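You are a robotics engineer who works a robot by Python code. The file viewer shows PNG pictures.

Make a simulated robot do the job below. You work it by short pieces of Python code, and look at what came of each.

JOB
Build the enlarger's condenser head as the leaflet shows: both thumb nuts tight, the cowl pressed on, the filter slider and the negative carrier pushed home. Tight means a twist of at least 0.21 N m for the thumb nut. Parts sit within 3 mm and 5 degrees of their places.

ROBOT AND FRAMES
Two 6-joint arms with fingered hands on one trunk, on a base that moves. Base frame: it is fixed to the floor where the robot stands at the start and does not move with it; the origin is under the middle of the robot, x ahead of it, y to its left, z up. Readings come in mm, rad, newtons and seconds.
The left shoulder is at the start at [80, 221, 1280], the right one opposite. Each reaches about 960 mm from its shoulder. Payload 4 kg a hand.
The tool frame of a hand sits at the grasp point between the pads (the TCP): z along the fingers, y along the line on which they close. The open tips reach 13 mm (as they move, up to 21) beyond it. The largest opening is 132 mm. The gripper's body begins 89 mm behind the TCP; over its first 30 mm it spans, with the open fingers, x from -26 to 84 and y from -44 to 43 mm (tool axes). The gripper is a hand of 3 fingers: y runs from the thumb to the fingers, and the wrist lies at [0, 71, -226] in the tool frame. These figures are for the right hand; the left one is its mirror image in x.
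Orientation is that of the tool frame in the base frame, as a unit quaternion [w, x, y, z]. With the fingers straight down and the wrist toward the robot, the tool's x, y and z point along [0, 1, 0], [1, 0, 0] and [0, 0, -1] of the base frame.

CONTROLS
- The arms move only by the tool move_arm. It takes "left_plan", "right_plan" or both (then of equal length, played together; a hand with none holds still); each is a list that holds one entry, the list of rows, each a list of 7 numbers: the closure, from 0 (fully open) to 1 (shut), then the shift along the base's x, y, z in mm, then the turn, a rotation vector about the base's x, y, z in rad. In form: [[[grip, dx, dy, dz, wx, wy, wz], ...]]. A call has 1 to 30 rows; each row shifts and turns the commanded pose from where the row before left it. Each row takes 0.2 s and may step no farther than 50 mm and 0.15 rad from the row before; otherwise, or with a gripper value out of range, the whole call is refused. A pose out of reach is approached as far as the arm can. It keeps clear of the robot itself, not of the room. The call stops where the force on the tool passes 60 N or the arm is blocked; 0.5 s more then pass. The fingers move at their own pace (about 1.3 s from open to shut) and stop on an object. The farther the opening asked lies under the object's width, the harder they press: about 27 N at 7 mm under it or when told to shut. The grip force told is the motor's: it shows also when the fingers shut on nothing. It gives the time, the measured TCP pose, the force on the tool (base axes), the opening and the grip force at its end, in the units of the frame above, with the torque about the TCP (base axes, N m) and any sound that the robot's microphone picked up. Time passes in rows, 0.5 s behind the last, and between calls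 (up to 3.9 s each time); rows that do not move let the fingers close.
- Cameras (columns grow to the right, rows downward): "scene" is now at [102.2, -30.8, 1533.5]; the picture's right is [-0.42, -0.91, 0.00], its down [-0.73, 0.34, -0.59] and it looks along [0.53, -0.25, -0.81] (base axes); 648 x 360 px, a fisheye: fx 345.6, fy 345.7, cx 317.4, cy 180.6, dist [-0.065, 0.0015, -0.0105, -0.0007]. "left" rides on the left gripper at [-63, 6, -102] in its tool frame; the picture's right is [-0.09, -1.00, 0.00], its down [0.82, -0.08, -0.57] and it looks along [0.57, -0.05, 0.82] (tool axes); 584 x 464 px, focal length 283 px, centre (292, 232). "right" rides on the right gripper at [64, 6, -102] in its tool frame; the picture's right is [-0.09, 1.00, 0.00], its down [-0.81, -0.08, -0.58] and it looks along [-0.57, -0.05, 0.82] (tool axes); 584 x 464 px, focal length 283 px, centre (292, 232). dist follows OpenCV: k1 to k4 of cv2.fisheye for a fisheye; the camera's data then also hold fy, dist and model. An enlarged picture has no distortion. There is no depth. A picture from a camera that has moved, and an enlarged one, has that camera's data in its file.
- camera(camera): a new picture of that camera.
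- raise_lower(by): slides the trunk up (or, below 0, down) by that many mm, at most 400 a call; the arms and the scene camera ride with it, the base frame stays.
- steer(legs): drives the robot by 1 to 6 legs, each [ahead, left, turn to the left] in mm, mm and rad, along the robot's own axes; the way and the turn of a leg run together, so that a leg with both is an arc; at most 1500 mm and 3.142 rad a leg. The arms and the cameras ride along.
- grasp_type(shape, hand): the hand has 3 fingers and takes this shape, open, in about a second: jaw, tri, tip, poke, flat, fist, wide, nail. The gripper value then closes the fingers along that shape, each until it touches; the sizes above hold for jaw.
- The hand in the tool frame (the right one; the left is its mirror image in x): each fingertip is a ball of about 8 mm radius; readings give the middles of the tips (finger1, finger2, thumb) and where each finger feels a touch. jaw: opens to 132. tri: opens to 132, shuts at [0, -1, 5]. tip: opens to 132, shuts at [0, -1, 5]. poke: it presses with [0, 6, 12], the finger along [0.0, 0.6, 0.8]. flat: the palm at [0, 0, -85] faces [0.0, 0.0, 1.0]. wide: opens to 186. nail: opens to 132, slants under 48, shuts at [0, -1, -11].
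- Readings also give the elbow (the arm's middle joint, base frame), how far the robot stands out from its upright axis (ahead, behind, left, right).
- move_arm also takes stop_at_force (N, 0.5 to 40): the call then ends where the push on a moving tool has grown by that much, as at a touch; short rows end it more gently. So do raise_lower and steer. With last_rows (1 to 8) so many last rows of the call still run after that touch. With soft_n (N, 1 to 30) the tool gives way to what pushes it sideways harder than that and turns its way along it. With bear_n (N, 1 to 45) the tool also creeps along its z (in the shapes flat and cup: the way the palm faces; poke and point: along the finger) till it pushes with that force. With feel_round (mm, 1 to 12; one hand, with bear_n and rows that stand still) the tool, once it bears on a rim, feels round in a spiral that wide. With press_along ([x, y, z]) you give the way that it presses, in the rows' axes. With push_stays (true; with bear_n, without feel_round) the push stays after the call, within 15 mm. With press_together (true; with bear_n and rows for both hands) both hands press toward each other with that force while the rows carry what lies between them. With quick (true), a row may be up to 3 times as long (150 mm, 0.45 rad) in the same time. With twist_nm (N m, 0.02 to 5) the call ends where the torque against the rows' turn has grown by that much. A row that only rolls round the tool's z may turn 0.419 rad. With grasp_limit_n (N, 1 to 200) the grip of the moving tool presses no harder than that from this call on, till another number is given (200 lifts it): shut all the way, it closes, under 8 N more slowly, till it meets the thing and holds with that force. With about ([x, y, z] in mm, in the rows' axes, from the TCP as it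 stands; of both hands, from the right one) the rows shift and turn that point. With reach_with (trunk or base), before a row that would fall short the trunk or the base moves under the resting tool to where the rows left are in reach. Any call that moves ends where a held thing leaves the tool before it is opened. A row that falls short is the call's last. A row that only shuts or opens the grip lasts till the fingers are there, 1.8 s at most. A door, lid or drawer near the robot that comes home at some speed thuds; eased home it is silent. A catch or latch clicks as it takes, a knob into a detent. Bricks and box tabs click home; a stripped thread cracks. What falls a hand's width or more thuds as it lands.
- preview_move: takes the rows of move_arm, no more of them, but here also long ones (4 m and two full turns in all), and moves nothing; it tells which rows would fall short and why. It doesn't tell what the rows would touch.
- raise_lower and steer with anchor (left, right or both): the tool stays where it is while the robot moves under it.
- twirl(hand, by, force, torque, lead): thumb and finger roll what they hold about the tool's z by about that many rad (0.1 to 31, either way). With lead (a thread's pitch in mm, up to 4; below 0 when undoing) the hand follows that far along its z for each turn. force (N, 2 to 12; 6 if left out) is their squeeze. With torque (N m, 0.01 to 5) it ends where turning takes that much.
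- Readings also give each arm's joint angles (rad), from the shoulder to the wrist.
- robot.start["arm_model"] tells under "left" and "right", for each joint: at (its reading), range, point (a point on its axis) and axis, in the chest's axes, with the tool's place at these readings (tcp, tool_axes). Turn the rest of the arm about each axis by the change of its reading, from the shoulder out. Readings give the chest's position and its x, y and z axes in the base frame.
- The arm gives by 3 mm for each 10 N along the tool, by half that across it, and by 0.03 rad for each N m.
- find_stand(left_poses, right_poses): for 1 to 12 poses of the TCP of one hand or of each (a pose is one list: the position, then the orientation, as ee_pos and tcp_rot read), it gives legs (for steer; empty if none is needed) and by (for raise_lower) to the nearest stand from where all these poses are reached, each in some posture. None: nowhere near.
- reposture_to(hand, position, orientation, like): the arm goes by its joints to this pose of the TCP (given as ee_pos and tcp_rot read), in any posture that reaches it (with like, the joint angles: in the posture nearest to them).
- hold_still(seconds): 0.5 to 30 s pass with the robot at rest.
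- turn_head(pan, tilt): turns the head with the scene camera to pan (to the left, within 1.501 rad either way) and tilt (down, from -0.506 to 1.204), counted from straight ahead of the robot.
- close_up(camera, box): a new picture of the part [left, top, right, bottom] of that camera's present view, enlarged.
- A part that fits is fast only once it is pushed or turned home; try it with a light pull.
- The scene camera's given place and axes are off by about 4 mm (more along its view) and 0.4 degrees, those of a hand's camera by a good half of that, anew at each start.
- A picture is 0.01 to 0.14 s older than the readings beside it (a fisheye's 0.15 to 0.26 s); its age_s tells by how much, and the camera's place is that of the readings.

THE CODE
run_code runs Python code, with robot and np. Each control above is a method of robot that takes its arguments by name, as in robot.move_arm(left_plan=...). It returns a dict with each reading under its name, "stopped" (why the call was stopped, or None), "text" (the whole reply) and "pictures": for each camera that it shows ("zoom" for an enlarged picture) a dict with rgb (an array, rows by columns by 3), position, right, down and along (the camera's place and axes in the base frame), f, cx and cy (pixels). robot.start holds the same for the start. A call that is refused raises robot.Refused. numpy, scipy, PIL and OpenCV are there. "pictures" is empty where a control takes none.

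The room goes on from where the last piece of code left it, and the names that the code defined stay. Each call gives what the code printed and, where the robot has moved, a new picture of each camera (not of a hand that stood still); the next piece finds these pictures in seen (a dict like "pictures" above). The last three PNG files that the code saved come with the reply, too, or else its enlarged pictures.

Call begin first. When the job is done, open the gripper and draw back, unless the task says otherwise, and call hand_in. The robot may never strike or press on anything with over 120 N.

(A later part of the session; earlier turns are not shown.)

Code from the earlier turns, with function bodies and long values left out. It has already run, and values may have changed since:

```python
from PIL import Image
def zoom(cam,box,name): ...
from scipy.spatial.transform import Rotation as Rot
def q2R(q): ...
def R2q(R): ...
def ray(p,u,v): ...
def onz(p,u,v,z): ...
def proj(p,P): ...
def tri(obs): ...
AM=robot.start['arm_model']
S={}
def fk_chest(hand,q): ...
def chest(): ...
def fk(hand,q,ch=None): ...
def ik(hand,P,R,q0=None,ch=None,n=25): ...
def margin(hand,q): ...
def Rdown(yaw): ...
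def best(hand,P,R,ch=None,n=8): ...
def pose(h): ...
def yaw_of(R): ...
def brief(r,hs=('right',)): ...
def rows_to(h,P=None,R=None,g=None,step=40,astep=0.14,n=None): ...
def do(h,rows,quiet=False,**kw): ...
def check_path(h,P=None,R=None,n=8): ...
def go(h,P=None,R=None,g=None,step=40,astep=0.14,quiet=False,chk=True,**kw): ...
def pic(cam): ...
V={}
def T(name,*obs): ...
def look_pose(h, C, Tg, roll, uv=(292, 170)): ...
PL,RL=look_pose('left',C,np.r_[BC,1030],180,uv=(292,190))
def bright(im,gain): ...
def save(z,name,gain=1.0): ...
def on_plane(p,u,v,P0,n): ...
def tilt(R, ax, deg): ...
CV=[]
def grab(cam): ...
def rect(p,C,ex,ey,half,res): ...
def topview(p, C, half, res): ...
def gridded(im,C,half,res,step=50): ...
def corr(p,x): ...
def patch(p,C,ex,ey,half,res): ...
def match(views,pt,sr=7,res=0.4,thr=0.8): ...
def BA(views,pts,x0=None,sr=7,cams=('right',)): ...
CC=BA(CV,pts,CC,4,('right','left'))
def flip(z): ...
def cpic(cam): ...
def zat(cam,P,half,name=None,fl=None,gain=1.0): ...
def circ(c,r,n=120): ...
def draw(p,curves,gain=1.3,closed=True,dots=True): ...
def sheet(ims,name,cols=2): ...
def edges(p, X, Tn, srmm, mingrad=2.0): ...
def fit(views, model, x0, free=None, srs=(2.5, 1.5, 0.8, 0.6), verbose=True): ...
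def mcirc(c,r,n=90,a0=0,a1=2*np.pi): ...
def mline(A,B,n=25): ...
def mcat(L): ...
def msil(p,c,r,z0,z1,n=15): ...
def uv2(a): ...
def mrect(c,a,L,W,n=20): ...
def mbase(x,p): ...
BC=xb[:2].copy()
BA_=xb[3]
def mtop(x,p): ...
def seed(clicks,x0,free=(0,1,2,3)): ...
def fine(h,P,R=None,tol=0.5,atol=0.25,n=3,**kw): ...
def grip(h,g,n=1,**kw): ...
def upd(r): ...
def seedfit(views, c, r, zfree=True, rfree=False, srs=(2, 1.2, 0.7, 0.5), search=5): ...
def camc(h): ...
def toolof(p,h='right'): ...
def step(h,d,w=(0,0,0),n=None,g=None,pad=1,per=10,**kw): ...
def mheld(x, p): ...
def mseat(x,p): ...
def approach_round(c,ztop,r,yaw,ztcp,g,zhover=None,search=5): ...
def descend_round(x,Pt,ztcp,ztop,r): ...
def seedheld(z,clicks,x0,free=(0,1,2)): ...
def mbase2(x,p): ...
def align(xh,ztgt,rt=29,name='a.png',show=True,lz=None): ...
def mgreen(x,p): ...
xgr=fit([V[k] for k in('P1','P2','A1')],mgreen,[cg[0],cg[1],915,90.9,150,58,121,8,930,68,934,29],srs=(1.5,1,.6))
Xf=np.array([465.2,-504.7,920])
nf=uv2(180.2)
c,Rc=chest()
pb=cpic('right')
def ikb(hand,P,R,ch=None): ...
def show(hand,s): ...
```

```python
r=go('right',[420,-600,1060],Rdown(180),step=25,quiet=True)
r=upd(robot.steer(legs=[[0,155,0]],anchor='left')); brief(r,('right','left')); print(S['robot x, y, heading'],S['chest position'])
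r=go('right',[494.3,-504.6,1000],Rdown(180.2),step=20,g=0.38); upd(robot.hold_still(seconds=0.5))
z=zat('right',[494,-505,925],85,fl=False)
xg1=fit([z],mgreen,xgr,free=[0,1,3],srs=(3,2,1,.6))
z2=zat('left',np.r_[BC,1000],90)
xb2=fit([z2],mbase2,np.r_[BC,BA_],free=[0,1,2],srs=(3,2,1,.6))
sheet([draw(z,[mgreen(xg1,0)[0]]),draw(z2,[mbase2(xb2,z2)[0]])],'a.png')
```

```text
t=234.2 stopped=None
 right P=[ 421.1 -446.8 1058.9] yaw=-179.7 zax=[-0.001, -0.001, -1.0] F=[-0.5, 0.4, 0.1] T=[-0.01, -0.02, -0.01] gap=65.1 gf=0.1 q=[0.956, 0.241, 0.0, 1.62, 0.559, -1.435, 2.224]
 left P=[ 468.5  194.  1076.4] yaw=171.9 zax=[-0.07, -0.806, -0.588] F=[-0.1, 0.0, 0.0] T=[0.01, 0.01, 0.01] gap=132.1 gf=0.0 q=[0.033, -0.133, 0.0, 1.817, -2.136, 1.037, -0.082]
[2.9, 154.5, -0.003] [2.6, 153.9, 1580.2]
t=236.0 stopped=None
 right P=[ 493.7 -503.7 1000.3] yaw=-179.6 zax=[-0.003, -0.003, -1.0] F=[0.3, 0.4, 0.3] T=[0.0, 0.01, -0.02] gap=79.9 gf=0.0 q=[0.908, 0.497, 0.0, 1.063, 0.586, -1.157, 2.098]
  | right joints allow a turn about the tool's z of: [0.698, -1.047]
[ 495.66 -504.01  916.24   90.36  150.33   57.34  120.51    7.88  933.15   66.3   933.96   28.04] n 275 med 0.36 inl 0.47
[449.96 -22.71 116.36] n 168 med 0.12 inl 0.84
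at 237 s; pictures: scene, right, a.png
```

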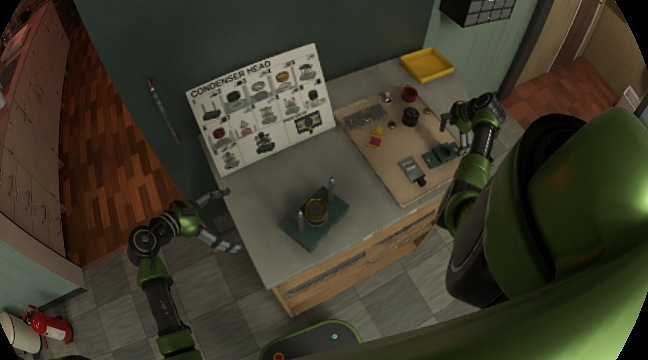

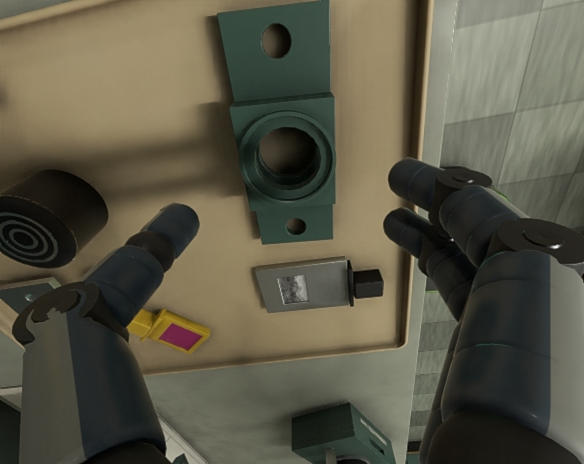

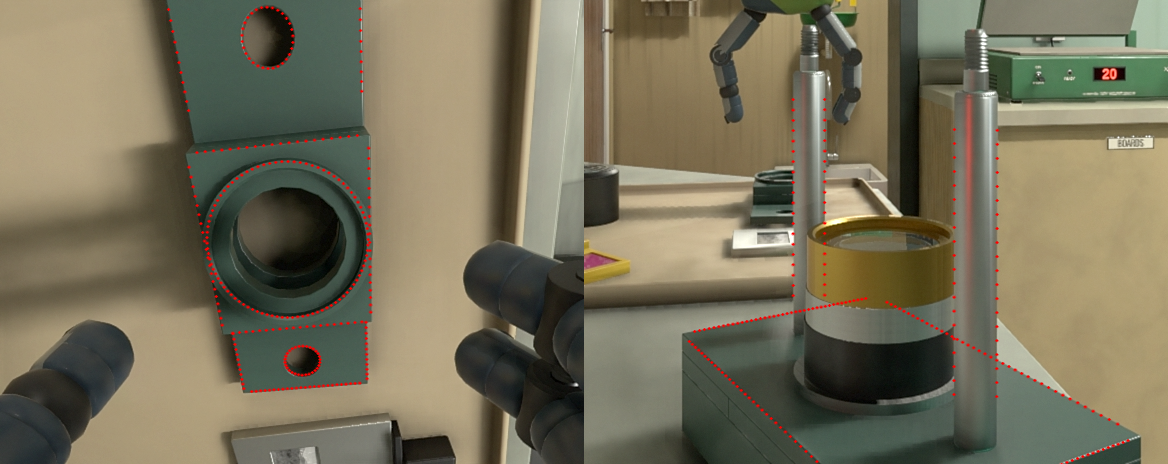

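```python
xg0=np.array([494.4,-504.5,916.2,90.25,150,58,120,7.9,932.5,66,937,29])
xg0=fit([V[k] for k in('P1','P2','A1','P3')],mgreen,xg0,free=[0,1,2,3,7,8,10],srs=(1.2,.8,.6))
r=go('right',[495,-504.3,955],Rdown(180.25),step=12,quiet=True,stop_at_force=4); upd(robot.hold_still(seconds=0.5))
z=zat('right',[494,-505,925],80,fl=False)
xg1=fit([z],mgreen,xg0,free=[0,1,3],srs=(2,1,.6)); Pt,Rt=toolof(z); print(Pt,yaw_of(Rt))
assert np.linalg.norm(xg1[:2]-Pt[:2])<4
d=np.r_[xg1[:2],926.5]-Pt; dw=np.radians((xg1[3]+90-yaw_of(Rt)+180)%360-180)
r=step('right',[d[0],d[1],-8],[0,0,dw],per=4,stop_at_force=4,quiet=True,pad=0)
r=step('right',[0,0,d[2]+8],per=4,stop_at_force=4)
z=zat('right',[494,-505,925],80,fl=False)
xg1=fit([z],mgreen,xg1,free=[0,1,3],srs=(2,1,.6)); Pt,Rt=toolof(z); print(Rt.T@(xg1[:3]-Pt),yaw_of(Rt))
Image.fromarray(draw(z,[mgreen(xg1,0)[0]])).save('a.png')
```

```text
[ 494.4  -504.9   916.56   90.17  150.     58.    120.      7.85  933.46   66.    938.07   29.  ] n 988 med 0.24 inl 0.64
[ 495.37 -504.51  916.56   90.3   150.     58.    120.      7.85  933.46   66.    938.07   29.  ] n 249 med 0.17 inl 0.71
[ 494.14 -504.43  955.52] -179.65306708321964
t=242.8 stopped=None
 right P=[ 495.6 -504.5  926.6] yaw=-179.7 zax=[-0.003, -0.003, -1.0] F=[1.0, -0.4, -0.4] T=[-0.02, -0.01, 0.05] gap=79.9 gf=0.1 q=[0.904, 0.59, 0.0, 0.686, 0.686, -0.925, 1.904]
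  | right joints allow a turn about the tool's z of: [0.698, -0.349]
[ 494.71 -503.87  916.56   90.24  150.     58.    120.      7.85  933.46   66.    938.07   29.  ] n 252 med 0.16 inl 0.82
[0.49 0.39 9.82] -179.7566055880627
at 243 s; pictures: scene, right, a.png
```

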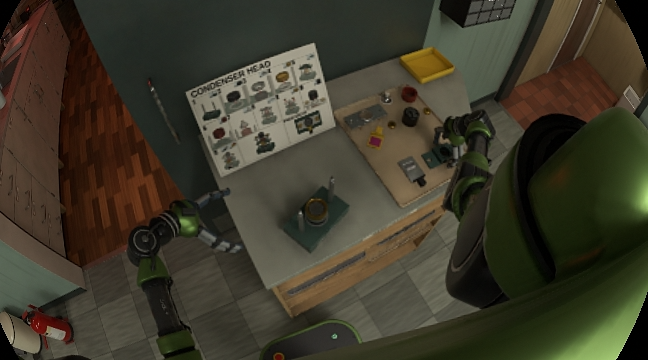

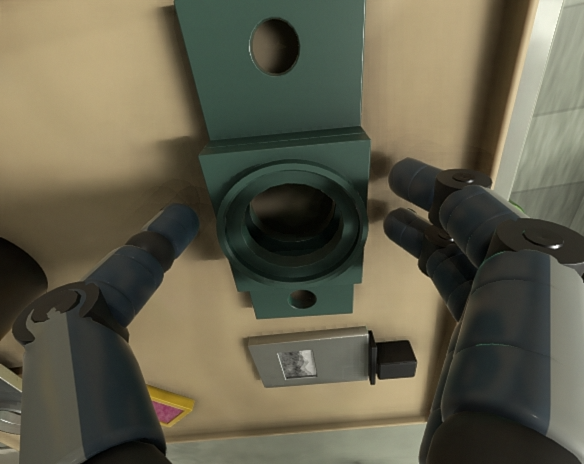

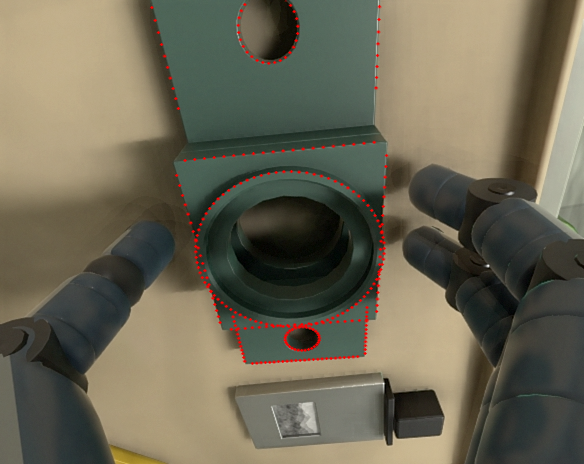

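```python
r=grip('right',0.8,2,grasp_limit_n=18)
r=step('right',[0,0,45],per=8)
GM=mgreen(np.r_[0,0,0,0,xg0[4:8],xg0[8]-xg0[2],66,xg0[10]-xg0[2],29],0)
def posed(M):
    def f(x,p):
        Q=Rot.from_rotvec(np.radians(x[3:6])).as_matrix()@p['R0']; Pt,Rt=p['tool']
        return Pt+(M[0]@Q.T+x[:3])@Rt.T, M[1]@Q.T@Rt.T
    return f
def objpose(x,p):
    Q=Rot.from_rotvec(np.radians(x[3:6])).as_matrix()@p['R0']; Pt,Rt=p['tool']; return Pt+Rt@x[:3],Rt@Q
R0g=Rdown(180).T@Rot.from_rotvec([0,0,np.pi/2]).as_matrix()
z=cpic('right'); z['tool']=toolof(z); z['R0']=R0g
xhg=fit([z],posed(GM),[0.5,0.5,9.8,0,0,0],srs=(3,2,1,.6))
zz=zat('right',pose('right')[0]-[0,15,0],80,fl=False); zz['tool']=toolof(zz); zz['R0']=R0g
xhg=fit([zz],posed(GM),xhg,srs=(1,.6))
sheet([draw(p,[posed(GM)(xhg,p)[0]]) for p in(z,zz)],'a.png')
```

```text
grip 0.8 gap 51.2 gf 18.2 tips [[12.4, 34.6, 4.9], [-12.2, 33.8, 5.5], [-0.2, -33.7, 4.3]] F [2.2, -1.2, 1.2] P [496.3, -503.9, 926.1] ['right_touch: [[12.2, 29.8, 4.8], [-12.4, 29.2, 5.9], [0.0, -28.2, 3.8]]'] None
t=246.0 stopped=None
 right P=[ 495.8 -502.5  970.6] yaw=-179.7 zax=[-0.003, -0.003, -1.0] F=[-0.9, -0.6, -2.1] T=[-0.03, -0.01, 0.03] gap=51.2 gf=18.2 q=[0.904, 0.518, 0.0, 0.948, 0.613, -1.075, 2.04]
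  | right_touch: [[12.4, 30.8, 5.4], [-11.3, 30.6, 4.3], [0.2, -27.6, 3.3]]
  | right joints allow a turn about the tool's z of: [0.698, -0.698]
[ 0.81  1.02  9.85  0.69  0.13 -0.06] n 263 med 0.11 inl 0.78
[ 0.79  1.03  9.86  0.7   0.14 -0.04] n 261 med 0.09 inl 0.82
at 246 s; pictures: scene, right, a.png
```

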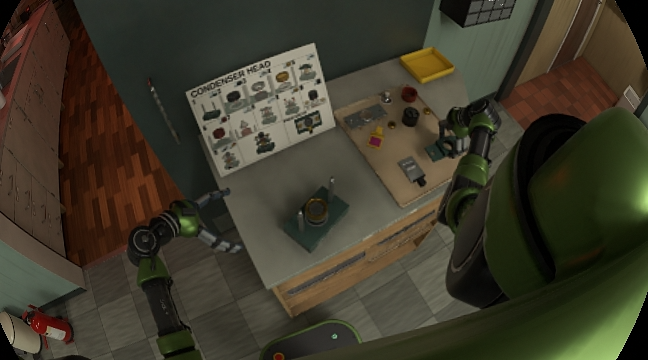

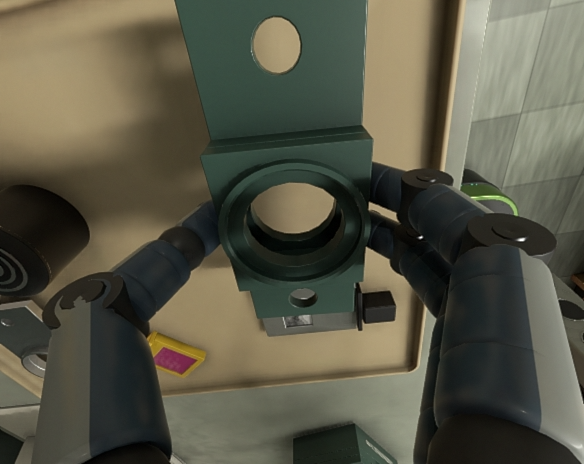

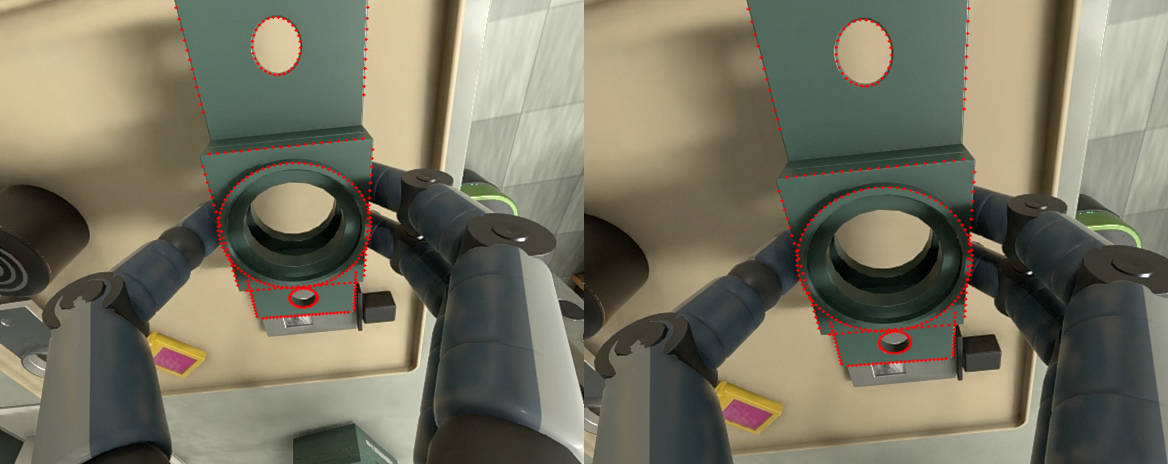

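```python
r=go('right',[480,-420,1130],Rdown(185),step=25,quiet=True)
RG=Rdown(206.3)
print(check_path('right',np.r_[BC,1125],RG))
r=go('right',np.r_[BC,1125]-RG@np.r_[xhg[:2],0],RG,step=25)
r=step('right',[0,0,-17],per=6,stop_at_force=3,quiet=True); upd(robot.hold_still(seconds=0.5))
def mbase3(x,p):
    c=np.r_[x[0],x[1],946.3]; u=uv2(x[2]); Ls=[mrect(c,x[2],170,100,40)]
    for s in (1,-1): Ls+=[msil(p,c+s*60.0*u,6.95,956,1055,20)]
    return mcat(Ls)
def align_plate(M,xh,R0,name='a.png',lz=1085):
    upd(robot.hold_still(seconds=0.5))
    z=cpic('right'); z['tool']=toolof(z); z['R0']=R0
    xh=fit([z],posed(M),xh,srs=(1,.6)); C,Q=objpose(xh,z)
    xb1=fit([z],mbase3,np.r_[BC,BA_],srs=(2,1,.6))
    ang=np.degrees(np.arctan2(Q[1,0],Q[0,0])); da=(xb1[2]-ang+90)%180-90
    print('plate',C,'ang',ang,'up',Q[:,2].round(4).tolist(),'diff',xb1[:2]-C[:2],'dang',round(da,2))
    z2=zat('left',np.r_[BC,lz],60)
    studs=np.vstack([circ(np.r_[xb1[:2],1081.3]+s*60*uv2(xb1[2]),3.3,20) for s in(1,-1)])
    sheet([draw(z,[mbase3(xb1,z)[0],posed(M)(xh,z)[0],studs]),bright(z2['rgb'],1.3)],name)
    return xh,C,Q,xb1,da
xhg,C,Q,xb1,da=align_plate(GM,xhg,R0g)
```

```text
(True, np.float64(0.21554284641604093), array([-0.04, -0.11,  0.  ,  2.23,  0.26, -1.47,  2.79]))
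t=252.6 stopped=None
 right P=[ 450.9  -22.5 1126.1] yaw=-153.6 zax=[0.002, 0.003, -1.0] F=[-0.8, 0.0, -1.0] T=[0.05, 0.02, -0.02] gap=50.7 gf=18.4 q=[-0.033, -0.117, 0.0, 2.246, 0.272, -1.477, 2.78]
  | right_touch: [[12.0, 29.8, 4.3], [-10.8, 29.9, 5.4], [0.0, -28.2, 4.1]]
  | right joints allow a turn about the tool's z of: [0.175, -1.047]
[ 0.72  1.   10.04  0.66  0.28 -0.05] n 270 med 0.13 inl 0.79
[450.07 -23.04 116.72] n 103 med 0.14 inl 0.78
plate [ 448.38  -23.21 1099.54] ang 116.4903079670785 up [-0.0162, -0.0053, 0.9999] diff [1.7  0.16] dang 0.23
at 255 s; pictures: scene, right, a.png
```

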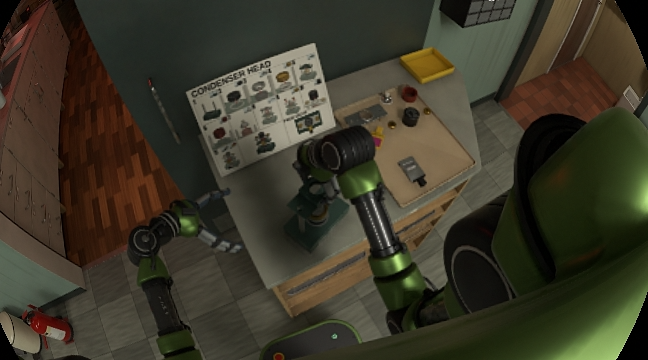

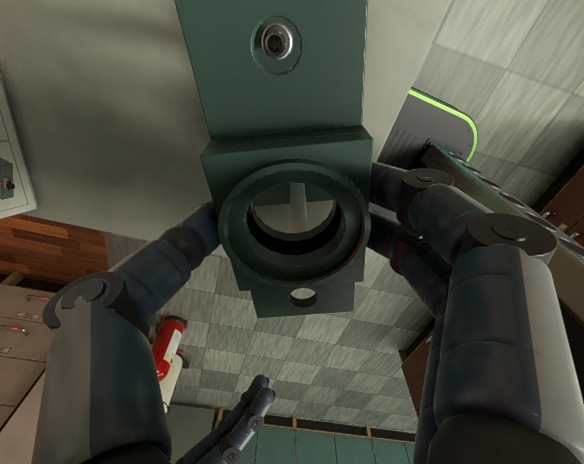

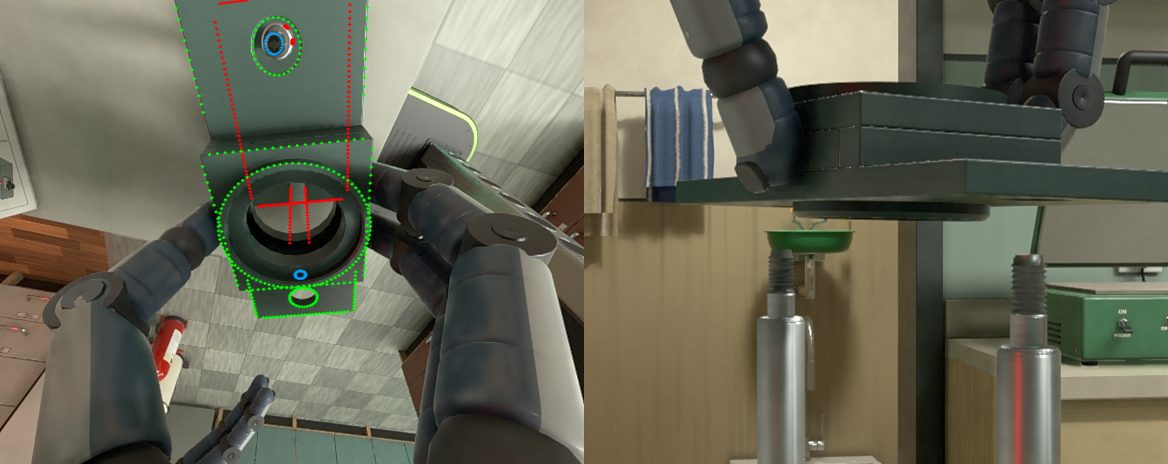

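```python
r=step('right',[0.8,0,-5],[-0.004,0.013,0],per=3,stop_at_force=3,quiet=True,pad=0)
r=step('right',[0,0,-21],per=3,stop_at_force=3)
def holes(M,xh,R0,rh,name='a.png',sep=60):
    upd(robot.hold_still(seconds=0.5))
    z=cpic('right'); z['tool']=toolof(z); z['R0']=R0
    xh=fit([z],posed(M),xh,srs=(1,.6)); C,Q=objpose(xh,z); print('plate',C,'up',Q[:,2].round(4).tolist(),'ang',np.degrees(np.arctan2(Q[1,0],Q[0,0])))
    out=[];ims=[]
    for s in(1,-1):
        H=C+s*sep*Q[:,0]; zz=zat('right',H+[0,0,3],16,fl=False); out.append((H,zz))
        ims.append(draw(zz,[circ(H,rh,40),circ(np.r_[H[:2],1081.3],3.3,30),circ(np.r_[H[:2],1061],7,30)],1.6))
    z2=zat('left',np.r_[BC,1070],60); ims.append(bright(z2['rgb'],1.3))
    sheet(ims,name,3); return xh,C,Q,out
xhg,C,Q,out=holes(GM,xhg,R0g,7.85)
```

```text
t=257.4 stopped=None
 right P=[ 449.7  -22.5 1084.2] yaw=-153.4 zax=[-0.005, 0.008, -1.0] F=[0.4, 0.6, -2.0] T=[0.01, 0.0, 0.01] gap=50.7 gf=17.7 q=[-0.033, -0.155, 0.0, 2.152, 0.281, -1.356, 2.747]
  | right_touch: [[12.2, 30.0, 4.1], [-11.4, 30.5, 4.6], [0.5, -27.8, 3.8]]
  | right joints allow a turn about the tool's z of: [0.175, -1.222]
[ 0.72  1.   10.07  0.66  0.29 -0.06] n 274 med 0.13 inl 0.8
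plate [ 448.4   -23.35 1072.98] up [-0.0064, -0.0072, 0.9999] ang 116.47768988449234
at 258 s; pictures: scene, right, a.png
```

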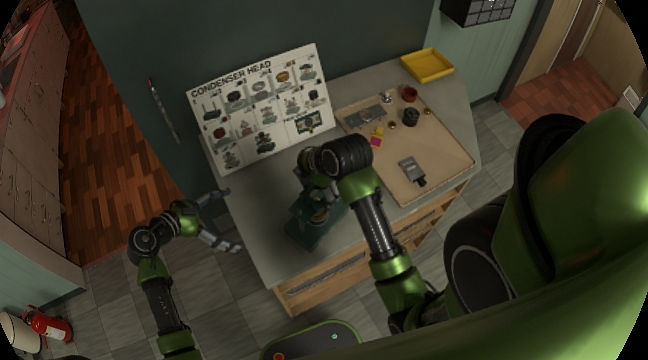

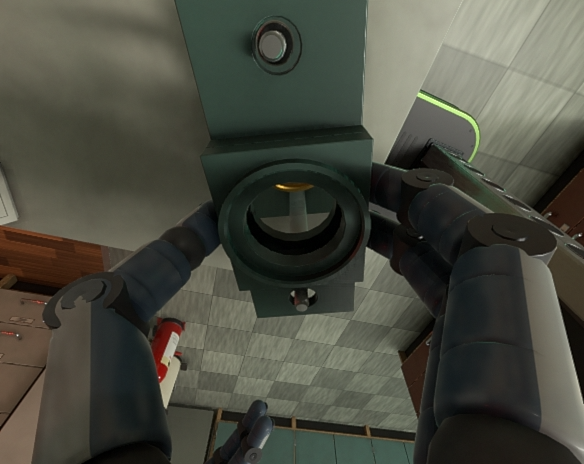

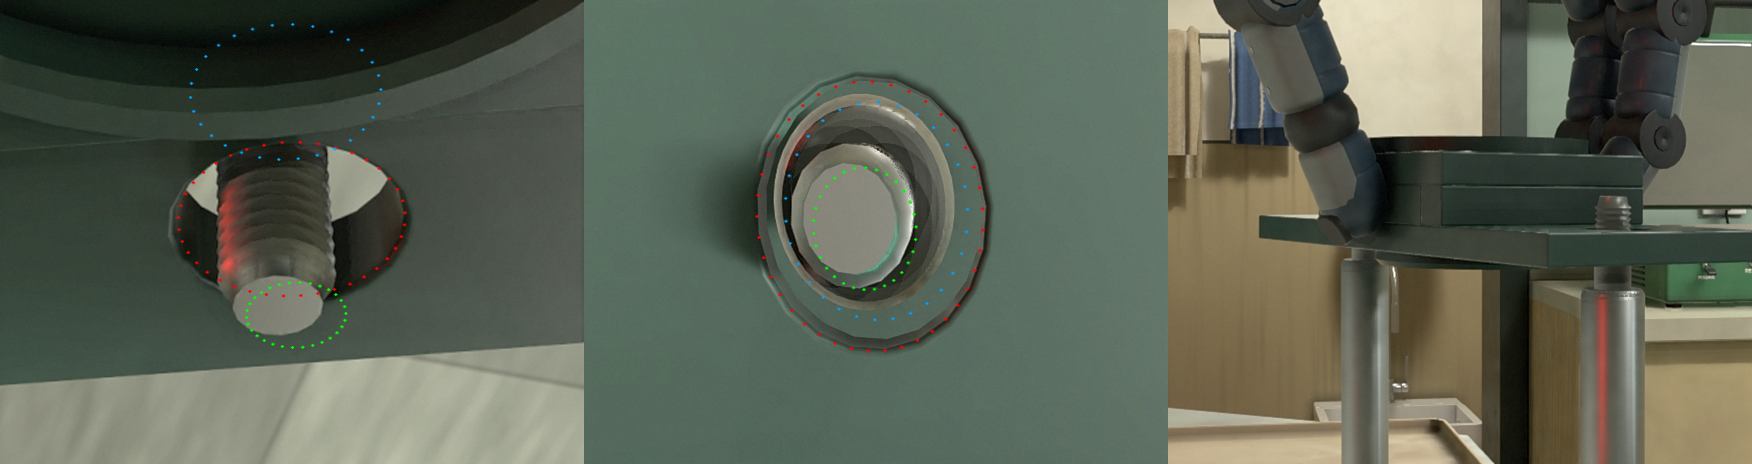

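```python
e1=onz(out[0][1],278,306,1081.3)-out[0][0]; e2=onz(out[1][1],268,218,1081.3)-out[1][0]; print(e1,e2)
e=(e1+e2)/2
r=step('right',[e[0],e[1],-3],per=2,stop_at_force=3,quiet=True,pad=0)
r=step('right',[0,0,-15],per=1.5,stop_at_force=4)
xhg,C,Q,out=holes(GM,xhg,R0g,7.85)
```

```text
[ 1.5  -0.47  8.11] [ 0.98 -0.33  8.54]
t=261.1 stopped=None
 right P=[ 450.2  -23.5 1063.7] yaw=-153.4 zax=[-0.005, 0.008, -1.0] F=[-0.6, 0.2, -2.0] T=[0.03, -0.04, 0.0] gap=50.7 gf=18.2 q=[-0.03, -0.168, 0.0, 2.105, 0.288, -1.302, 2.728]
  | right_touch: [[11.8, 29.8, 4.3], [-12.2, 28.6, 4.5], [-0.5, -28.2, 3.6]]
  | right joints allow a turn about the tool's z of: [0.175, -1.222]
[ 0.91  1.04  9.87  0.65  0.38 -0.06] n 273 med 0.13 inl 0.77
plate [ 450.78  -24.68 1054.36] up [-0.0084, -0.0042, 1.0] ang 116.40350262576771
at 262 s; pictures: scene, right, a.png
```

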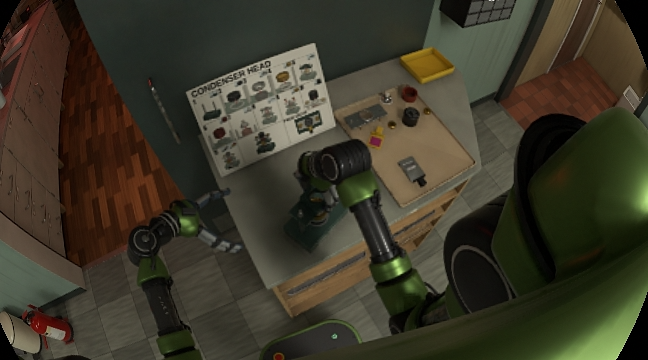

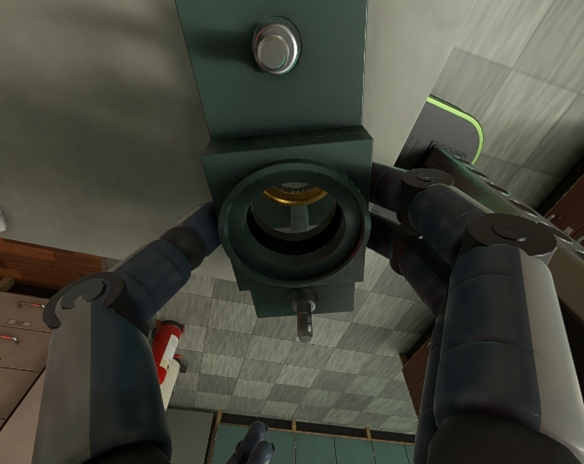

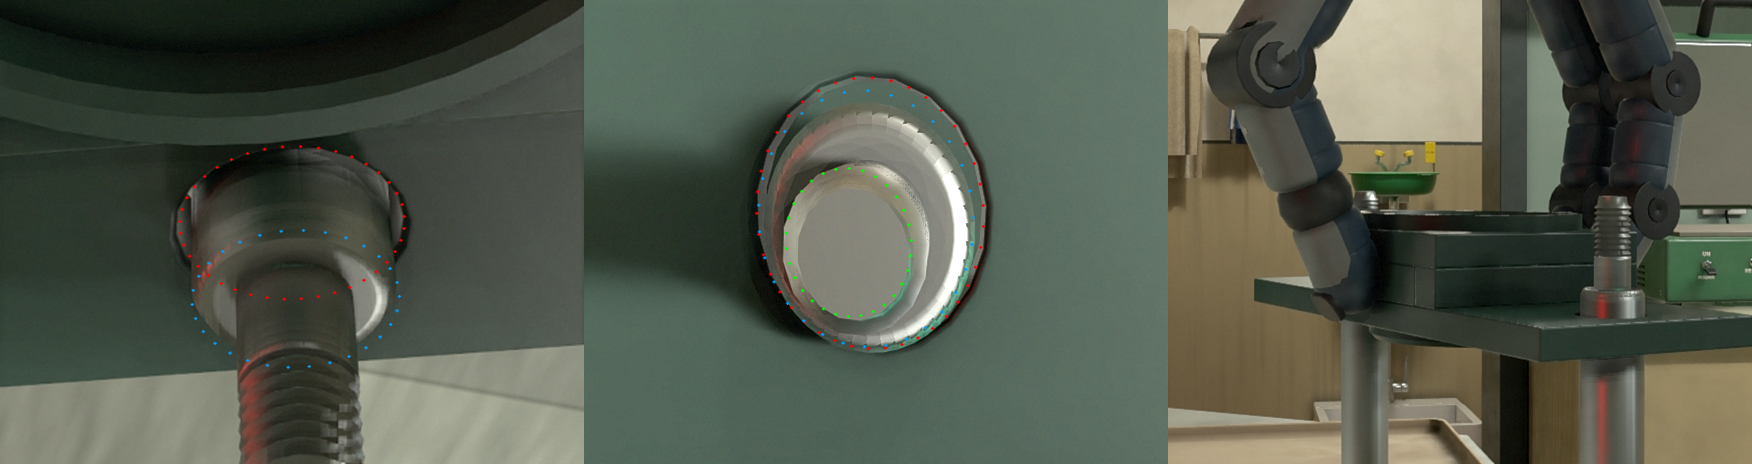

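```python
r=step('right',[0,0,-36],per=3,stop_at_force=4)
if not r.get('stopped'):
    r=step('right',[0,0,-13],per=1.5,stop_at_force=4)
    r=do('right',[[0.8,0,0,0,0,0,0]]*6,bear_n=5,soft_n=1.5)
z2=zat('left',np.r_[BC,1005],50,'a.png',gain=1.5)
```

```text
t=264.4 stopped=None
 right P=[ 451.3  -24.3 1028.8] yaw=-153.4 zax=[-0.005, 0.008, -1.0] F=[0.0, -0.6, -2.0] T=[-0.01, 0.03, 0.03] gap=50.7 gf=17.9 q=[-0.03, -0.187, 0.0, 2.016, 0.298, -1.199, 2.693]
  | right_touch: [[12.8, 30.1, 4.7], [-12.0, 29.7, 5.2], [0.5, -27.2, 3.7]]
  | right joints allow a turn about the tool's z of: [0.175, -1.396]
t=267.0 stopped=stopped in row 10 (right hand): the force on the tool changed by as much as was asked; the commanded pose now lies on the row's line, as far along as the tool got
 right P=[ 451.2  -22.  1018.7] yaw=-153.6 zax=[-0.011, 0.005, -1.0] F=[-0.3, -0.9, -0.7] T=[-0.02, 0.05, 0.04] gap=47.7 gf=17.8 q=[-0.031, -0.188, 0.0, 1.988, 0.3, -1.173, 2.686]
  | right_touch: [[10.9, 30.8, 3.6], [-12.1, 30.8, 4.4], [-0.8, -27.0, 3.3]]
  | right joints allow a turn about the tool's z of: [0.175, -1.396]
  | stopped in row 10 (right hand): the force on the tool changed by as much as was asked; the commanded pose now lies on the row's line, as far along as the tool got
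t=268.4 stopped=None
 right P=[ 450.9  -22.3 1018.5] yaw=-153.8 zax=[-0.011, 0.002, -1.0] F=[0.3, -0.6, 2.3] T=[-0.03, 0.05, 0.03] gap=45.4 gf=18.2 q=[-0.03, -0.187, 0.0, 1.986, 0.3, -1.173, 2.686]
  | right_touch: [[11.8, 30.9, 6.3], [-11.2, 30.9, 5.8], [0.1, -27.7, 2.8]]
  | right joints allow a turn about the tool's z of: [0.175, -1.396]
at 268 s; pictures: scene, right, a.png
```

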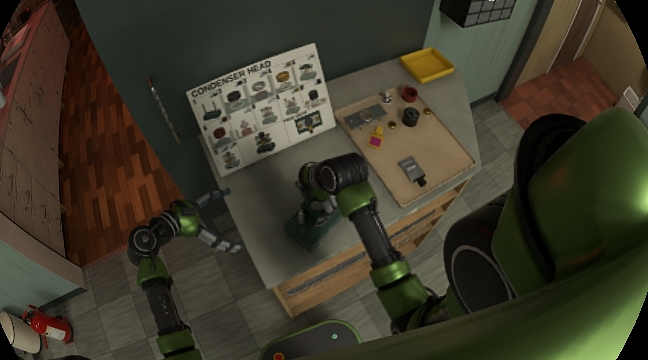

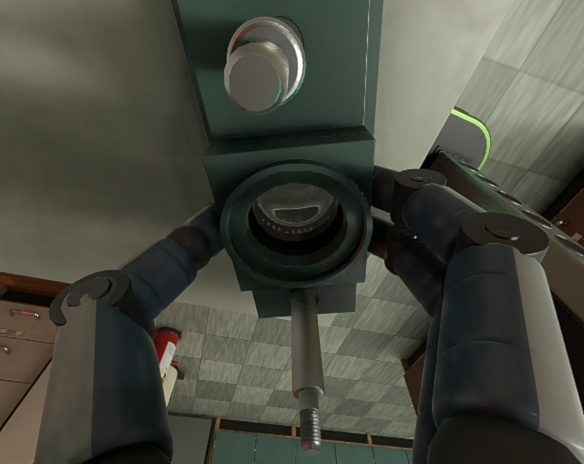

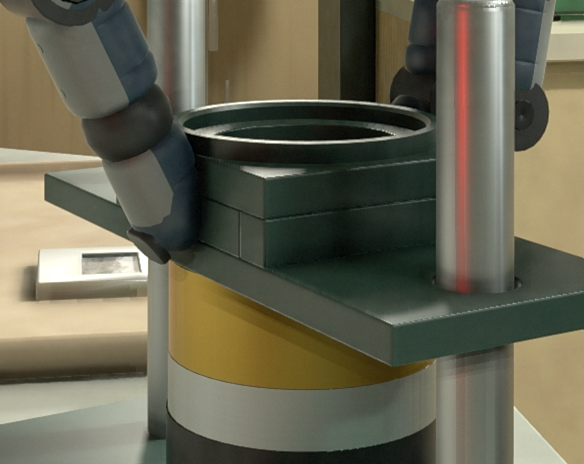

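```python
r=grip('right',0.4,2)
r=step('right',[0,0,60],per=10,stop_at_force=4,quiet=True)
r=go('right',np.r_[BC,1125],RG,step=15,quiet=True,stop_at_force=5); upd(robot.hold_still(seconds=0.5))
z=zat('right',np.r_[BC,1015],80,fl=False); z2=zat('left',np.r_[BC,1005],55)
def world(M):
    def f(x,p):
        Q=Rot.from_rotvec(np.radians([x[4],x[5],0])).as_matrix()@Rot.from_rotvec([0,0,np.radians(x[3])]).as_matrix()
        return x[:3]+M[0]@Q.T, M[1]@Q.T
    return f
x4=fit([z,z2],world(GM),np.r_[BC,1008.3,BA_,0,0],srs=(1.5,1,.6))
sheet([draw(p,[world(GM)(x4,p)[0]],1.5) for p in(z,z2)],'a.png')
for nm,P,yw in [('red',[768,-533,935],225),('red',[768,-533,935],135),('lamp',[780,-445,935],225),('top',[735,-328,922],185),('nut2',[677,-558,920],200),('cowl',[666,-474,940],220)]:
    for dy in (0,-155,-300):
        c,Rc=chest()
        print(nm,yw,dy,[(dz,[round(float(margin('right',q)),2) for q in ikb('right',P,Rdown(yw),(c+[0,dy,dz],Rc)) if q[5]<0]) for dz in (0,-100,-200)])
```

```text
grip 0.4 gap 80.2 gf 0.1 tips [[12.3, 48.3, 5.6], [-11.8, 47.1, 4.7], [0.4, -47.5, 4.2]] F [-0.4, 0.0, 0.1] P [451.4, -23.0, 1018.0] [] None
[ 448.46  -23.97 1008.68  116.4    -0.16    0.17] n 375 med 0.11 inl 0.78
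red 225 0 [(0, []), (-100, []), (-200, [])]
red 225 -155 [(0, []), (-100, []), (-200, [])]
red 225 -300 [(0, []), (-100, []), (-200, [0.53])]
red 135 0 [(0, []), (-100, []), (-200, [])]
red 135 -155 [(0, []), (-100, []), (-200, [])]
red 135 -300 [(0, []), (-100, []), (-200, [0.54])]
lamp 225 0 [(0, []), (-100, []), (-200, [])]
lamp 225 -155 [(0, []), (-100, []), (-200, [])]
lamp 225 -300 [(0, []), (-100, []), (-200, [0.67])]
top 185 0 [(0, []), (-100, []), (-200, [0.45])]
top 185 -155 [(0, []), (-100, [0.23]), (-200, [0.16])]
top 185 -300 [(0, []), (-100, []), (-200, [])]
nut2 200 0 [(0, []), (-100, []), (-200, [])]
nut2 200 -155 [(0, []), (-100, []), (-200, [0.74])]
nut2 200 -300 [(0, [0.31]), (-100, [0.73]), (-200, [0.58])]
cowl 220 0 [(0, []), (-100, []), (-200, [])]
cowl 220 -155 [(0, []), (-100, [0.7]), (-200, [0.47])]
cowl 220 -300 [(0, [0.75]), (-100, [0.72]), (-200, [0.49])]
at 276 s; pictures: scene, right, a.png
```

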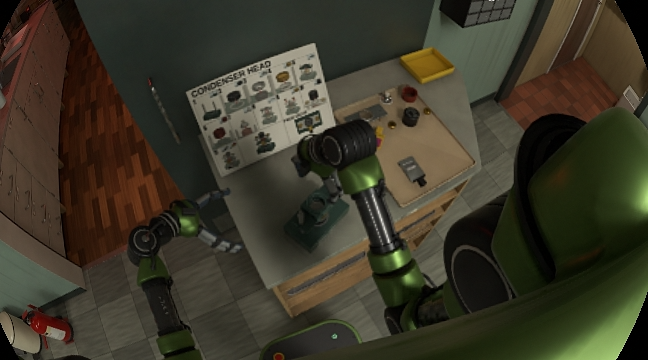

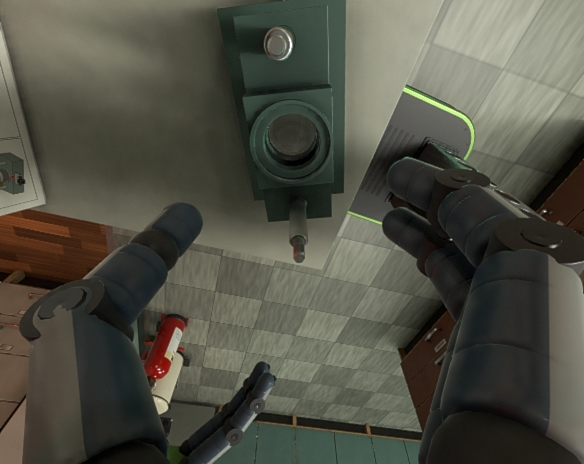

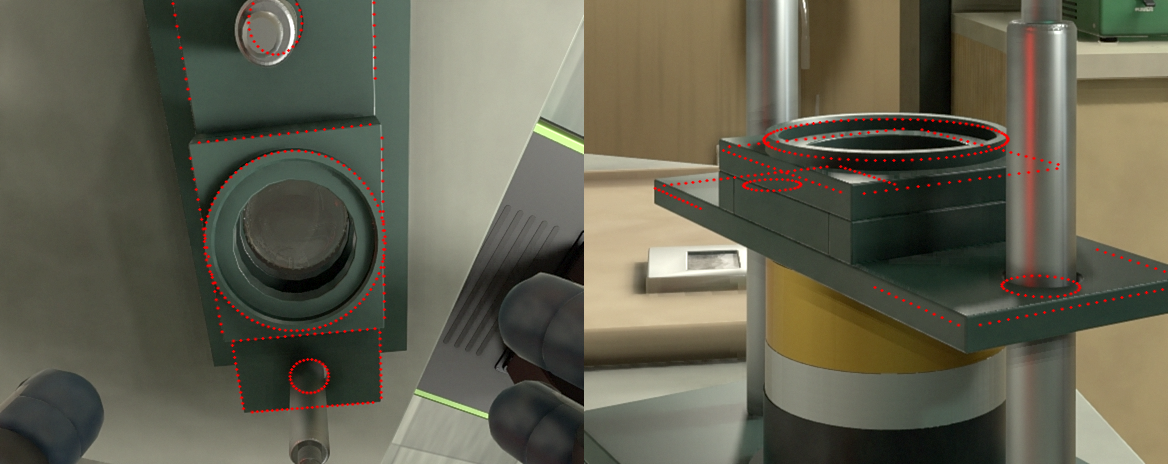

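```python
x=seed({'A3':[(42,366),(141,367),(92,333),(92,403)]},[768,-533,940,29],free=(0,1))
cvs=[corr(p,CC['right']) for p in CV if p['cam']=='right']
for p in cvs: p['cam']='right'
print([ (i,proj(p,[768,-533,940])[0].round().tolist()) for i,p in enumerate(cvs)])
c,Rc=chest(); c0=c-[S['robot x, y, heading'][0],S['robot x, y, heading'][1],0]
for (rx,ry,dz) in [(30,-100,-200),(40,-150,-200),(40,-150,-150),(50,-200,-150),(50,-200,-100)]:
    ch=(c0+[rx,ry,dz],Rc); print((rx,ry,dz))
    for nm,P,yw in [('red',[762,-533,935],225),('red',[762,-533,1010],225),('lamp',[780,-445,935],225),('lamp',[780,-445,1010],225),('mid',[600,-400,1100],225),('base',np.r_[BC,1120],250)]:
        s=[q for q in ikb('right',P,Rdown(yw),ch) if q[5]<0]
        print('  ',nm,show('right',s),[fk('right',q,ch)[2][3].round() for q in s])
    s=ik('left',PL,RL,q0=[0.6,0,0,1.9,-2,1.5,-.3],ch=ch); print('   left',show('left',s),[fk('left',q,ch)[2][3].round() for q in s])
```

```text
seed [ 766.55 -533.8   940.     29.  ] 0.7589849362649481
[(0, [-366.0, -300.0]), (1, [-70.0, 178.0]), (2, [106.0, 300.0]), (3, [285.0, 375.0]), (4, [354.0, 268.0]), (5, [228.0, 268.0]), (6, [155.0, 321.0]), (7, [83.0, 356.0]), (8, [-53.0, 179.0]), (9, [182.0, 266.0]), (10, [13.0, 197.0]), (11, [-254.0, 24.0]), (12, [-363.0, -299.0]), (13, [19.0, 200.0]), (14, [24.0, -910.0])]
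(30, -100, -200)
   red [('[ 0.41  0.89  0.    0.74  0.65 -1.39  1.91]', 0.62)] [array([ 396., -447., 1175.])]
   red [('[ 0.41  0.91  0.    0.92  0.64 -1.55  2.03]', 0.46)] [array([ 400., -448., 1181.])]
   lamp [('[ 0.27  0.84  0.    0.86  0.61 -1.35  2.05]', 0.66)] [array([ 399., -403., 1156.])]
   lamp [('[ 0.27  0.87  0.    1.01  0.59 -1.51  2.16]', 0.5)] [array([ 405., -404., 1166.])]
   mid [('[ 0.28  0.54  0.    1.95  0.67 -2.01  2.51]', 0.0)] [array([ 322., -384., 1077.])]
   base [] []
   left [('[ 0.71  0.21  0.    2.03 -1.89  1.84  0.13]', 0.17)] [array([ 194.,  196., 1021.])]
(40, -150, -200)
   red [('[ 0.34  0.77  0.    0.97  0.63 -1.43  2.03]', 0.57)] [array([ 388., -468., 1138.])]
   red [('[ 0.34  0.82  0.    1.11  0.62 -1.58  2.13]', 0.42)] [array([ 398., -471., 1150.])]
   lamp [('[ 0.2   0.75  0.    1.02  0.58 -1.37  2.16]', 0.64)] [array([ 394., -427., 1131.])]
   lamp [('[ 0.2   0.8   0.    1.15  0.56 -1.52  2.25]', 0.48)] [array([ 405., -429., 1145.])]
   mid [('[ 0.18  0.5   0.    2.03  0.62 -2.    2.59]', 0.01)] [array([ 325., -409., 1068.])]
   base [('[-0.74  0.5   0.    2.11  0.33 -1.96  2.89]', 0.05)] [array([ 274., -228., 1069.])]
   left [('[ 0.81  0.27  0.    1.94 -1.84  1.91  0.07]', 0.1)] [array([ 211.,  171., 1029.])]
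(40, -150, -150)
   red [('[ 0.34  0.77  0.    0.82  0.64 -1.31  1.94]', 0.69)] [array([ 389., -468., 1188.])]
   red [('[ 0.34  0.78  0.    1.03  0.62 -1.49  2.07]', 0.52)] [array([ 391., -469., 1191.])]
   lamp [('[ 0.2   0.75  0.    0.87  0.6  -1.25  2.07]', 0.76)] [array([ 393., -427., 1181.])]
   lamp [('[ 0.2   0.76  0.    1.07  0.57 -1.42  2.19]', 0.58)] [array([ 396., -428., 1184.])]
   mid [('[ 0.18  0.4   0.    2.    0.59 -1.89  2.51]', 0.11)] [array([ 295., -404., 1099.])]
   base [('[-0.74  0.39  0.    2.09  0.31 -1.83  2.84]', 0.16)] [array([ 249., -251., 1098.])]
   left [('[ 0.81  0.21  0.    1.86 -1.88  1.87 -0.06]', 0.14)] [array([ 197.,  155., 1071.])]
(50, -200, -150)
   red [('[ 0.27  0.67  0.    1.01  0.61 -1.34  2.05]', 0.67)] [array([ 380., -491., 1160.])]
   red [('[ 0.27  0.7   0.    1.18  0.59 -1.5   2.16]', 0.5)] [array([ 387., -493., 1167.])]
   lamp [('[ 0.12  0.68  0.    1.    0.56 -1.26  2.17]', 0.75)] [array([ 388., -453., 1161.])]
   lamp [('[ 0.12  0.7   0.    1.18  0.54 -1.43  2.28]', 0.58)] [array([ 395., -454., 1168.])]
   mid [('[ 0.07  0.37  0.    2.05  0.53 -1.87  2.59]', 0.13)] [array([ 296., -433., 1094.])]
   base [('[-0.84  0.45  0.    1.99  0.25 -1.77  2.89]', 0.11)] [array([ 258., -275., 1108.])]
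   left [('[ 0.9   0.29  0.    1.75 -1.86  1.94 -0.12]', 0.07)] [array([ 216.,  134., 1082.])]
(50, -200, -100)
   red [('[ 0.27  0.69  0.    0.83  0.64 -1.21  1.95]', 0.8)] [array([ 384., -493., 1215.])]
   red [('[ 0.27  0.68  0.    1.07  0.6  -1.4   2.09]', 0.61)] [array([ 381., -492., 1211.])]
   lamp [('[ 0.12  0.69  0.    0.83  0.6  -1.12  2.08]', 0.79)] [array([ 393., -454., 1215.])]
   lamp [('[ 0.12  0.68  0.    1.07  0.55 -1.32  2.21]', 0.69)] [array([ 389., -453., 1212.])]
   mid [('[ 0.07  0.28  0.    2.    0.51 -1.75  2.52]', 0.25)] [array([ 267., -431., 1130.])]
   base [('[-0.84  0.36  0.    1.95  0.25 -1.65  2.86]', 0.14)] [array([ 239., -296., 1143.])]
   left [('[ 0.9   0.25  0.    1.65 -1.91  1.9  -0.26]', 0.11)] [array([ 207.,  123., 1126.])]
at 276 s; pictures: none, as the robot has not moved
```

```python
r=go('right',[470,-60,1160],RG,step=25,quiet=True)
r=upd(robot.steer(legs=[[0,-315,0],[40,0,0]],anchor='left')); brief(r,('right','left')); print(S['robot x, y, heading'],S['chest position'])
P=[560,-420,1130];R=Rdown(130)
s=ikb('right',P,R);print(s)
q=[q for q in s if q[5]<0][0]
r=upd(robot.reposture_to(hand='right',position=P,orientation=R2q(R),like=q.tolist())); brief(r)
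r=go('right',[620,-450,1070],Rdown(125),step=25,quiet=True)
r=upd(robot.raise_lower(by=-130,anchor='both')); brief(r,('right','left')); print(S['chest position'])
```

```text
t=285.3 stopped=None
 right P=[ 509.1 -374.9 1161.3] yaw=-154.1 zax=[-0.002, -0.003, -1.0] F=[0.0, 0.1, 0.4] T=[0.04, 0.0, -0.01] gap=80.2 gf=0.1 q=[0.072, -0.014, 0.0, 2.253, 0.325, -1.609, 2.735]
 left P=[ 467.2  196.7 1077.6] yaw=171.8 zax=[-0.071, -0.808, -0.585] F=[-0.2, -0.2, -0.5] T=[-0.01, -0.01, 0.0] gap=132.1 gf=0.1 q=[0.843, 0.152, 0.0, 1.497, -1.976, 1.744, -0.485]
[40.8, -164.2, 0.0] [41.5, -159.1, 1578.9]
[array([-0.04,  0.12,  0.  ,  1.99, -0.53, -1.63, -2.4 ]), array([-0.04,  0.12,  0.  ,  1.99,  2.61,  1.63,  0.74])]
t=291.4 stopped=None
 right P=[ 560.8 -419.  1129.4] yaw=129.9 zax=[0.001, -0.002, -1.0] F=[0.4, -0.9, 0.0] T=[-0.02, -0.04, 0.01] gap=80.3 gf=0.2 q=[-0.04, 0.113, 0.0, 2.002, -0.536, -1.63, -2.396]
t=295.1 stopped=None
 right P=[ 620.  -449.7 1069.8] yaw=125.3 zax=[0.0, 0.0, -1.0] F=[-0.4, -0.1, -0.7] T=[-0.02, 0.0, -0.03] gap=80.3 gf=0.0 q=[0.026, 0.351, 0.0, 1.895, -0.55, -1.749, -2.452]
 left P=[ 468.2  196.6 1077. ] yaw=171.9 zax=[-0.07, -0.806, -0.588] F=[-0.7, 0.7, 0.3] T=[-0.01, 0.0, 0.0] gap=132.1 gf=0.1 q=[0.845, 0.202, 0.0, 1.812, -1.892, 1.876, -0.136]
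[45.0, -159.3, 1452.4]
at 295 s; pictures: scene, right
```

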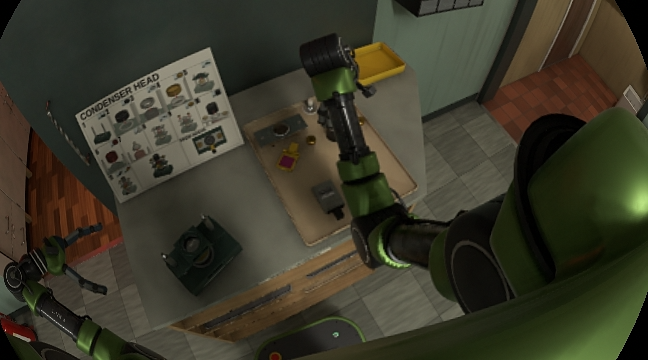

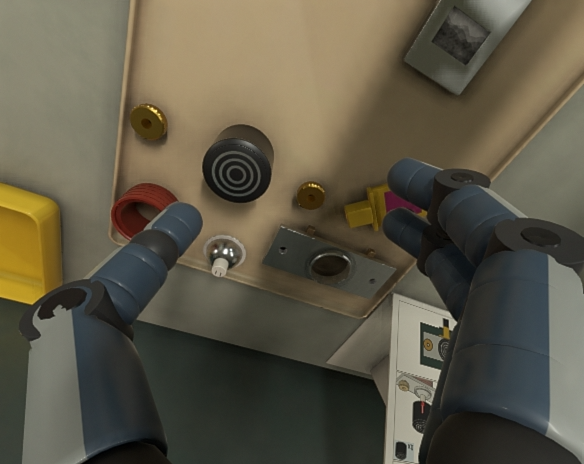

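```python
r=go('right',[700,-540,1020],Rdown(120),step=20,quiet=True); upd(robot.hold_still(seconds=0.5))
V['R1']=zat('right',[765,-533,925],42,fl=True); V['L1']=zat('right',[780,-445,925],40,fl=True)
r=go('right',[770,-500,1010],Rdown(120),step=20); upd(robot.hold_still(seconds=0.5))
V['R2']=zat('right',[765,-533,925],42,fl=True); V['L2']=zat('right',[780,-445,925],40,fl=True)
sheet([bright(V[k]['rgb'],1.4) for k in('R1','R2','L1','L2')],'a.png')
```

```text
t=299.0 stopped=None
 right P=[ 768.3 -499.6 1010.4] yaw=120.0 zax=[-0.006, 0.0, -1.0] F=[0.0, 0.7, 0.9] T=[0.02, 0.01, 0.0] gap=80.3 gf=0.1 q=[0.094, 0.707, 0.0, 1.108, -0.56, -1.396, -2.211]
  | right joints allow a turn about the tool's z of: [1.047, -0.698]
at 299 s; pictures: scene, right, a.png
```

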